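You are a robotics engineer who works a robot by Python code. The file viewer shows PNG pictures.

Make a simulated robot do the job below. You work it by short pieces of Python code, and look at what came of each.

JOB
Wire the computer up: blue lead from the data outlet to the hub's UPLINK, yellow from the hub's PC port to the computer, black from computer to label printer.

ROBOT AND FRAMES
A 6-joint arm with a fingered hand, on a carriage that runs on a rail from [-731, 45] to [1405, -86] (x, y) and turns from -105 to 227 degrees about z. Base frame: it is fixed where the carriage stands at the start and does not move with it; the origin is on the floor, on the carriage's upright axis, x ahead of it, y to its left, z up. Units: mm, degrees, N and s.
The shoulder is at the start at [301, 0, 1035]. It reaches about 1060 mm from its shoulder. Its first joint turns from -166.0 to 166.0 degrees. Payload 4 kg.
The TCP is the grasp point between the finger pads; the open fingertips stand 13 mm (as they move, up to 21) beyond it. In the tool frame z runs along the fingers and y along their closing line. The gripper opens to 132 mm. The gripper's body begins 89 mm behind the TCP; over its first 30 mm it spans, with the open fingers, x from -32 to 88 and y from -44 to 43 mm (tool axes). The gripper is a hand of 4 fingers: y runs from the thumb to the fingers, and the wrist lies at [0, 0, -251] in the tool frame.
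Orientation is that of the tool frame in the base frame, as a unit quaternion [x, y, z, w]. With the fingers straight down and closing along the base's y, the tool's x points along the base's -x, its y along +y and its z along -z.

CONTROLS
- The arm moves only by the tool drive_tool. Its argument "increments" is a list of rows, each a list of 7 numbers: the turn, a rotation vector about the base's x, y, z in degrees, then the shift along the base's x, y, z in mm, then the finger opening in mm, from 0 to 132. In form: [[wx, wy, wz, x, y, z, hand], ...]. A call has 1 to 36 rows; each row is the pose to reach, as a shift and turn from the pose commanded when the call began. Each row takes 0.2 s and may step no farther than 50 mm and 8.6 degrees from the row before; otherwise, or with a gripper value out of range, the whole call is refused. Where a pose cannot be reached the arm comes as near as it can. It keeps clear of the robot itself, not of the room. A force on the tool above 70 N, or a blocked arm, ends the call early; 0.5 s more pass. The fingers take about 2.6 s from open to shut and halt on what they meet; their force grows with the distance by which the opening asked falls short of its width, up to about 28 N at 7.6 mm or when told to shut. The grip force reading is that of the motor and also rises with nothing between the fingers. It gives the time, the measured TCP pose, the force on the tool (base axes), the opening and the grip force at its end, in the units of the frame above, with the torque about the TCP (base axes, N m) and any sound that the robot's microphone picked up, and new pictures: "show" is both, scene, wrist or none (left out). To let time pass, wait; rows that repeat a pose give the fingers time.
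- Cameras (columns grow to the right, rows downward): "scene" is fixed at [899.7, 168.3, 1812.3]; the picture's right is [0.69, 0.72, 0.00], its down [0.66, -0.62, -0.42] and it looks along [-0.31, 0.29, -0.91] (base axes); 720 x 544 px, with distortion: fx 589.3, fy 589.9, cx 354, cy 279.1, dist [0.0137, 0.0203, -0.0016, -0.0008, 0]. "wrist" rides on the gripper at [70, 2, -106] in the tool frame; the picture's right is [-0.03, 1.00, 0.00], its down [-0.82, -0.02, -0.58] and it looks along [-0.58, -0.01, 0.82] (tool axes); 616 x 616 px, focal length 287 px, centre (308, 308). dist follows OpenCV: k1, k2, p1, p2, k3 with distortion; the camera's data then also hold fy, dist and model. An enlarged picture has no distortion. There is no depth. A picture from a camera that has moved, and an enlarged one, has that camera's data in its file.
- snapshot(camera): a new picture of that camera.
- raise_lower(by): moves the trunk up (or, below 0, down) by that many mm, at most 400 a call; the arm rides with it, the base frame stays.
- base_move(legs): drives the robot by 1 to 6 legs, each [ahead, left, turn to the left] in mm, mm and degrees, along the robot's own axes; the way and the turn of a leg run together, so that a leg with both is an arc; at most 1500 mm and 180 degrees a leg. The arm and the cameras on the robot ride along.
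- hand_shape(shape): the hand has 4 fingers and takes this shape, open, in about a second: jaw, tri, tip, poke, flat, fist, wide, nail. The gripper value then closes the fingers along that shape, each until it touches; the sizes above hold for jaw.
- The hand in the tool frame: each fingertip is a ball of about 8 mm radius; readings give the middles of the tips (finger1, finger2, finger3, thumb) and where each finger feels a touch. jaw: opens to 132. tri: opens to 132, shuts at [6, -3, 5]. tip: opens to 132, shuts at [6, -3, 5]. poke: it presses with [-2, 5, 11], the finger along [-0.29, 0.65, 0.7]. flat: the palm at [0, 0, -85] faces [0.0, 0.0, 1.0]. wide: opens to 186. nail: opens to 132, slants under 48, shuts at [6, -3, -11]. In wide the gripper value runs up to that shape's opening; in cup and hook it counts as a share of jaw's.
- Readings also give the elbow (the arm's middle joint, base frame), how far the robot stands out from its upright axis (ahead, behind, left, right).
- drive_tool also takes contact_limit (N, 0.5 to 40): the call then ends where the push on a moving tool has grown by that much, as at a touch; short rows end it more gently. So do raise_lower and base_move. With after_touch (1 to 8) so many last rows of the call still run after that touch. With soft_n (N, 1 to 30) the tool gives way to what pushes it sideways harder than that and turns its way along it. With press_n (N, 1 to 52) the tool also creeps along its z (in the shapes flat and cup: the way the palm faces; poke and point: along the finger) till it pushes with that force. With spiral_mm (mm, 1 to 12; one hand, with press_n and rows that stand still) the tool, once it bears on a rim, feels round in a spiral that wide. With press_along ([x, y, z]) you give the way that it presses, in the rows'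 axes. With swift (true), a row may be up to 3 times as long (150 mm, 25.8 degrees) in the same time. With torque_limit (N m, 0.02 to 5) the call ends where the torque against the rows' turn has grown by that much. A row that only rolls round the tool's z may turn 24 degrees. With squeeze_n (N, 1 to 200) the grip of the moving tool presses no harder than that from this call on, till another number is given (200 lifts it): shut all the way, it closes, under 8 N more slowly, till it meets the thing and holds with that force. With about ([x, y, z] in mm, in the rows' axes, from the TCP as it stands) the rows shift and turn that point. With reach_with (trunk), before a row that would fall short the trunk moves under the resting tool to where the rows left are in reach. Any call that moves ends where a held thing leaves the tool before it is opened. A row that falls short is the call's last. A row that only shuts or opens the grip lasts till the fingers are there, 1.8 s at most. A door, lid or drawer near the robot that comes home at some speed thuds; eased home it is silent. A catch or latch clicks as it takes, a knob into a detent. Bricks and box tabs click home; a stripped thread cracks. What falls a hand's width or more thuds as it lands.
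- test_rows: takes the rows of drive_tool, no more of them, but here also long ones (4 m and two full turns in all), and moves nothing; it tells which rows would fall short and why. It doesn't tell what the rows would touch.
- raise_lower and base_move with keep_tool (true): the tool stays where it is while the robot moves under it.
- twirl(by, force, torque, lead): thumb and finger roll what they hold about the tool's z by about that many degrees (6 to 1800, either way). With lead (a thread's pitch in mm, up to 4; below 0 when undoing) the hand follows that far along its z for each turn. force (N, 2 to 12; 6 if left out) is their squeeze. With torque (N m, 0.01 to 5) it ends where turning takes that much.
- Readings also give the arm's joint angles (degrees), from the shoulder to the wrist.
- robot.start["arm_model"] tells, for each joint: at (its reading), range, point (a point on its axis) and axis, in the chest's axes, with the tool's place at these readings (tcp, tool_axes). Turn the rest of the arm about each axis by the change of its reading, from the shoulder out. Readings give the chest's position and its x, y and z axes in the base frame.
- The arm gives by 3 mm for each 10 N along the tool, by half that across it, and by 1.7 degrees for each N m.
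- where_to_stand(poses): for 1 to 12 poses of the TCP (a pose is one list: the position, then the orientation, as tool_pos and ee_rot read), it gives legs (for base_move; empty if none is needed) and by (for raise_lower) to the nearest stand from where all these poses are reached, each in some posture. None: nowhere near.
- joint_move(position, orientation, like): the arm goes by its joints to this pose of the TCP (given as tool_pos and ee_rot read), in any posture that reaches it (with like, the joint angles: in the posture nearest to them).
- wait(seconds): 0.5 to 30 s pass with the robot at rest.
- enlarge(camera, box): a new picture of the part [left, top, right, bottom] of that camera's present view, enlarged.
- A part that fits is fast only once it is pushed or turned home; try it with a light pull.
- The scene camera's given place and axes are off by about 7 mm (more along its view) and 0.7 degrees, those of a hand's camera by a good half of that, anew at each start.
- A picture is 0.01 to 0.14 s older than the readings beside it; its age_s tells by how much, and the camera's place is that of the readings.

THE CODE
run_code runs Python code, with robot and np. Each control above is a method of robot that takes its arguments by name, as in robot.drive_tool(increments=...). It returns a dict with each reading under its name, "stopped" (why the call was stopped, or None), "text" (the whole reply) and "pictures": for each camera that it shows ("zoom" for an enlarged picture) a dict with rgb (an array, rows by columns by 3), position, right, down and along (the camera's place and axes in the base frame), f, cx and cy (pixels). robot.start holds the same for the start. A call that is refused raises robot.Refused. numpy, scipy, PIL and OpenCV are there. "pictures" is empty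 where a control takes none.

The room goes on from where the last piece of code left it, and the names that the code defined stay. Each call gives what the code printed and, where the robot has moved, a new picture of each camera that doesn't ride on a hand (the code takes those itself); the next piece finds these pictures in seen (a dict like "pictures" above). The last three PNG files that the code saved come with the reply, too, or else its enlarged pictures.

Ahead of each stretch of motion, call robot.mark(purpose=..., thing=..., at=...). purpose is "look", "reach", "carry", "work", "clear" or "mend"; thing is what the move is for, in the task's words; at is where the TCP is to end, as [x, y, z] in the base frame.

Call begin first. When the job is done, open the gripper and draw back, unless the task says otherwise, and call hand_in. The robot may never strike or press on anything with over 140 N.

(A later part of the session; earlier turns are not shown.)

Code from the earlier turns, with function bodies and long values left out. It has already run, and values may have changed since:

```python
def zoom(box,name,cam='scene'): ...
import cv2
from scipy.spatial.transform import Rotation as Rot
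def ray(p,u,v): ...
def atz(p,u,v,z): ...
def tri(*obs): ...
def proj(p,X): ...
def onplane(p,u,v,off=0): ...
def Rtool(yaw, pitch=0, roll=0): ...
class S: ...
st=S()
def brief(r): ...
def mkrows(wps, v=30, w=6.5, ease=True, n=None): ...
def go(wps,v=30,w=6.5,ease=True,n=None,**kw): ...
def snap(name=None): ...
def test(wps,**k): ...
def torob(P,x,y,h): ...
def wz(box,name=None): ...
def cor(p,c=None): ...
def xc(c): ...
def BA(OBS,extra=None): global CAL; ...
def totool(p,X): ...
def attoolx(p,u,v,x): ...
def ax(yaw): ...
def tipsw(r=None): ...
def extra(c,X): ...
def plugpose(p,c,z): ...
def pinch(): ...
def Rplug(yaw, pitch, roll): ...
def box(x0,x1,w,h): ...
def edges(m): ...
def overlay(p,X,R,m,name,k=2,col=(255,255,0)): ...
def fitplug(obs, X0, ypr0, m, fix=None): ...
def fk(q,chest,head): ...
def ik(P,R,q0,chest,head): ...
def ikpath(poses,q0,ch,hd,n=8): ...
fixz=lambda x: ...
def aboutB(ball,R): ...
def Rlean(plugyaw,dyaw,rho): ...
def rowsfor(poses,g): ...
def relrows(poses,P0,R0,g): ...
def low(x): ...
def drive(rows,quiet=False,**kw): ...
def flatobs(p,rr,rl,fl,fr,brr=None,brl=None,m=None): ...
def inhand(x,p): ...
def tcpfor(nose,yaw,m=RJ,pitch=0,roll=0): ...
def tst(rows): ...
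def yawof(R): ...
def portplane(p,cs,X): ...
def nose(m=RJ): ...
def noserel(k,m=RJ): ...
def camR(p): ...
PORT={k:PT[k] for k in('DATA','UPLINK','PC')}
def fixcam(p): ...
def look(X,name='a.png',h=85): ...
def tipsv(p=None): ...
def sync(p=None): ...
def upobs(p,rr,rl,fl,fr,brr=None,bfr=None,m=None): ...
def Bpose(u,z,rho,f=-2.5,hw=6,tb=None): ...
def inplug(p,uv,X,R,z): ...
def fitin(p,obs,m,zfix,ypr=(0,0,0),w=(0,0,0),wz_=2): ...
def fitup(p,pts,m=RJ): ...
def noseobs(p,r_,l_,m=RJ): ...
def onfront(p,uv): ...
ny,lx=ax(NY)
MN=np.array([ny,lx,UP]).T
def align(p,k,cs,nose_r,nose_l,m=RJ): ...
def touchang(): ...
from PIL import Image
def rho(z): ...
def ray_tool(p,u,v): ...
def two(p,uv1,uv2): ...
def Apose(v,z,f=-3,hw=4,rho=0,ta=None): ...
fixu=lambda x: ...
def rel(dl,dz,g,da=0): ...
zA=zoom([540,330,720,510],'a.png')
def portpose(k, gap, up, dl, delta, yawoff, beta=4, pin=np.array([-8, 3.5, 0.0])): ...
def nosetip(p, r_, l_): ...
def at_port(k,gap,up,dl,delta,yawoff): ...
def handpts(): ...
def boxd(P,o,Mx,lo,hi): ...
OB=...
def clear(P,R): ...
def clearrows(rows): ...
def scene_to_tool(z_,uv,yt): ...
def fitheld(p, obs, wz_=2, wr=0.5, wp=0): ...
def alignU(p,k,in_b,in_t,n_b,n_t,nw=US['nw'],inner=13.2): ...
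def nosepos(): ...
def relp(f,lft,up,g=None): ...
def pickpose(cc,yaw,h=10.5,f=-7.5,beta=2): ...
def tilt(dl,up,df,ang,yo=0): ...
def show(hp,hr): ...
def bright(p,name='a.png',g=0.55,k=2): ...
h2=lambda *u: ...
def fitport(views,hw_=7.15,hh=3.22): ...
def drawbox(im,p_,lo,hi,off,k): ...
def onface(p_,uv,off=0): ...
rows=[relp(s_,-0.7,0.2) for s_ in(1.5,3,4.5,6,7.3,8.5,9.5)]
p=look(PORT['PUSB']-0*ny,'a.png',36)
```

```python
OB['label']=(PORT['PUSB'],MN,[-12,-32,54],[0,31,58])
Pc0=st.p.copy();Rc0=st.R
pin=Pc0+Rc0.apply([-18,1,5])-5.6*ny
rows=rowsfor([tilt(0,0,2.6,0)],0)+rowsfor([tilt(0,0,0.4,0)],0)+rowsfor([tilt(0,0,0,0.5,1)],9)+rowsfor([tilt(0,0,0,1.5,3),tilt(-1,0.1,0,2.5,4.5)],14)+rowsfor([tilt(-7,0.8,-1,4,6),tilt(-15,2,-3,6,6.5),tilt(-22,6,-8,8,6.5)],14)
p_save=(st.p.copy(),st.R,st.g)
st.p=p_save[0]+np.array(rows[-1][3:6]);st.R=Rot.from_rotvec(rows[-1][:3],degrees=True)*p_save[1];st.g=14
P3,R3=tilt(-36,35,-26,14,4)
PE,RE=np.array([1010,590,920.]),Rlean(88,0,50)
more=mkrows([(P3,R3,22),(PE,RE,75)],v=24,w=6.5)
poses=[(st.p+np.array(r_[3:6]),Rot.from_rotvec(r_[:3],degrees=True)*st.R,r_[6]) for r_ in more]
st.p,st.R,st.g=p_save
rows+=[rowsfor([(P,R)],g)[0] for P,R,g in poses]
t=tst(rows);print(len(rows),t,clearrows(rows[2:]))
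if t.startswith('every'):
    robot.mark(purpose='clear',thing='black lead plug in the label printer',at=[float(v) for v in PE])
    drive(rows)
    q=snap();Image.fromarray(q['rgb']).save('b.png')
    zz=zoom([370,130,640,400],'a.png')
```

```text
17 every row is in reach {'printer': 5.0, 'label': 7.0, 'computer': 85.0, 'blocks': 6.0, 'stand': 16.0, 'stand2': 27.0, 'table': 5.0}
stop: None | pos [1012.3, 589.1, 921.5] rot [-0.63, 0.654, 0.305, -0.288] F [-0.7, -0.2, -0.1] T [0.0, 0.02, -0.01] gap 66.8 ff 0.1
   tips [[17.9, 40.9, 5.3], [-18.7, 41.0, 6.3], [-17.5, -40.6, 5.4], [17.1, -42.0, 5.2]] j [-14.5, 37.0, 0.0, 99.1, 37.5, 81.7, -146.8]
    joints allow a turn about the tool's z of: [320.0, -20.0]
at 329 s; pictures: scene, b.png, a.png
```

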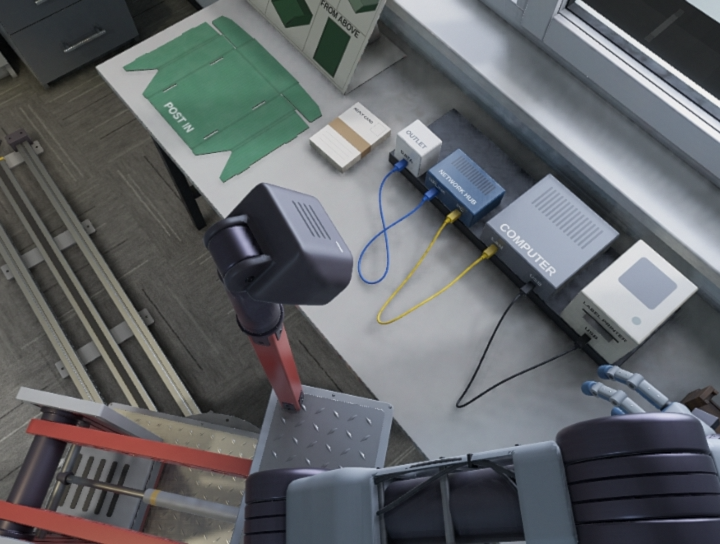

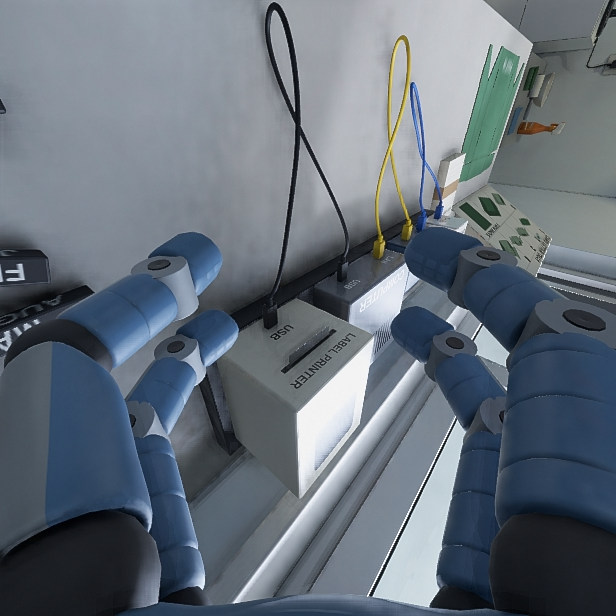

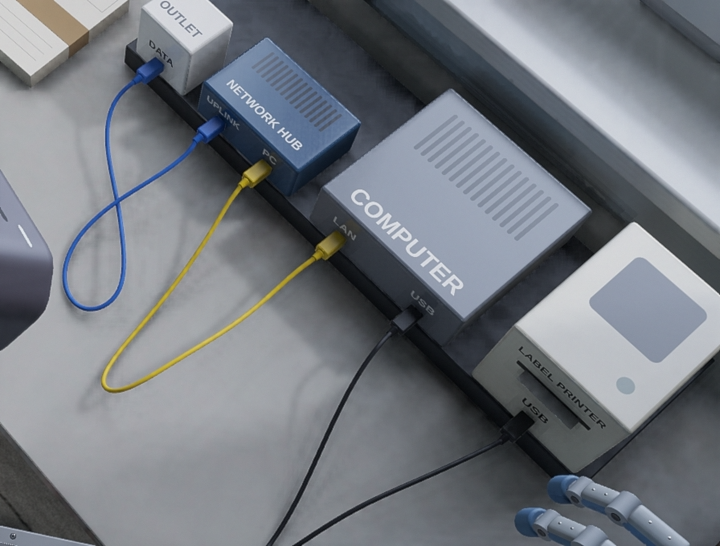

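```python
tiles=[]
S=robot.snapshot(camera='scene')['pictures']['scene']
for k in ['DATA','UPLINK','PC','LAN','USB','PUSB']:
    u=proj(cor(S),PORT[k]-12*ny);z_=robot.enlarge(camera='scene',box=[float(u[0]-24),float(u[1]-18),float(u[0]+24),float(u[1]+18)])['pictures']['zoom']['rgb']
    tiles.append(np.clip(cv2.resize(z_,(400,300)).astype(float)*1.4,0,255).astype(np.uint8))
Image.fromarray(np.vstack([np.hstack(tiles[:3]),np.hstack(tiles[3:])])).save('a.png')
z1=fixcam(wz([240,220,380,360],'b.png'));bright(z1,'b.png',k=1,g=.7)
z2=fixcam(wz([0,220,140,360],'c.png'))
im=z2['rgb'].copy()
for uv in [(372,277),(347,300),(361,341),(329,357)]:
    X=atz(cor(zA),*uv,756);u=proj(cor(z2),X);cv2.circle(im,(int(u[0]),int(u[1])),6,(255,255,0),1)
Image.fromarray(im).save('c.png')
```

```text
at 329 s; pictures: a.png, b.png, c.png
```

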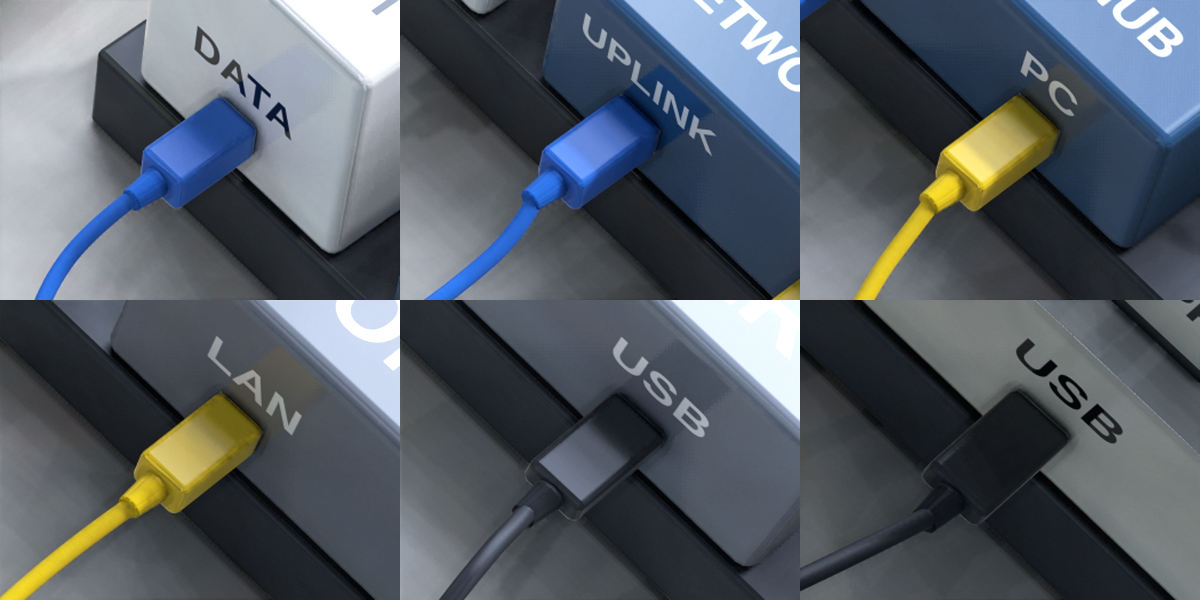

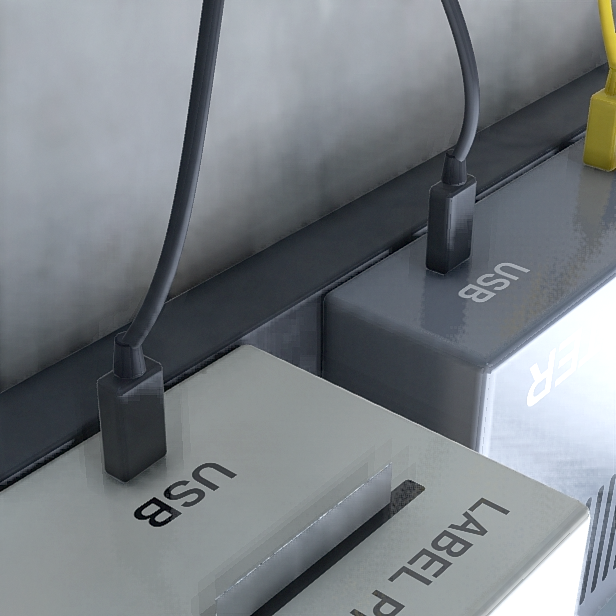

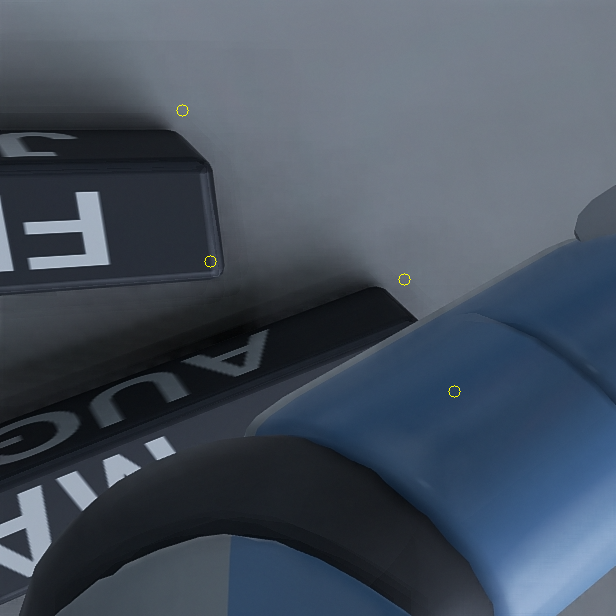

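Request:
hand_in()

```text
Handed in.
```

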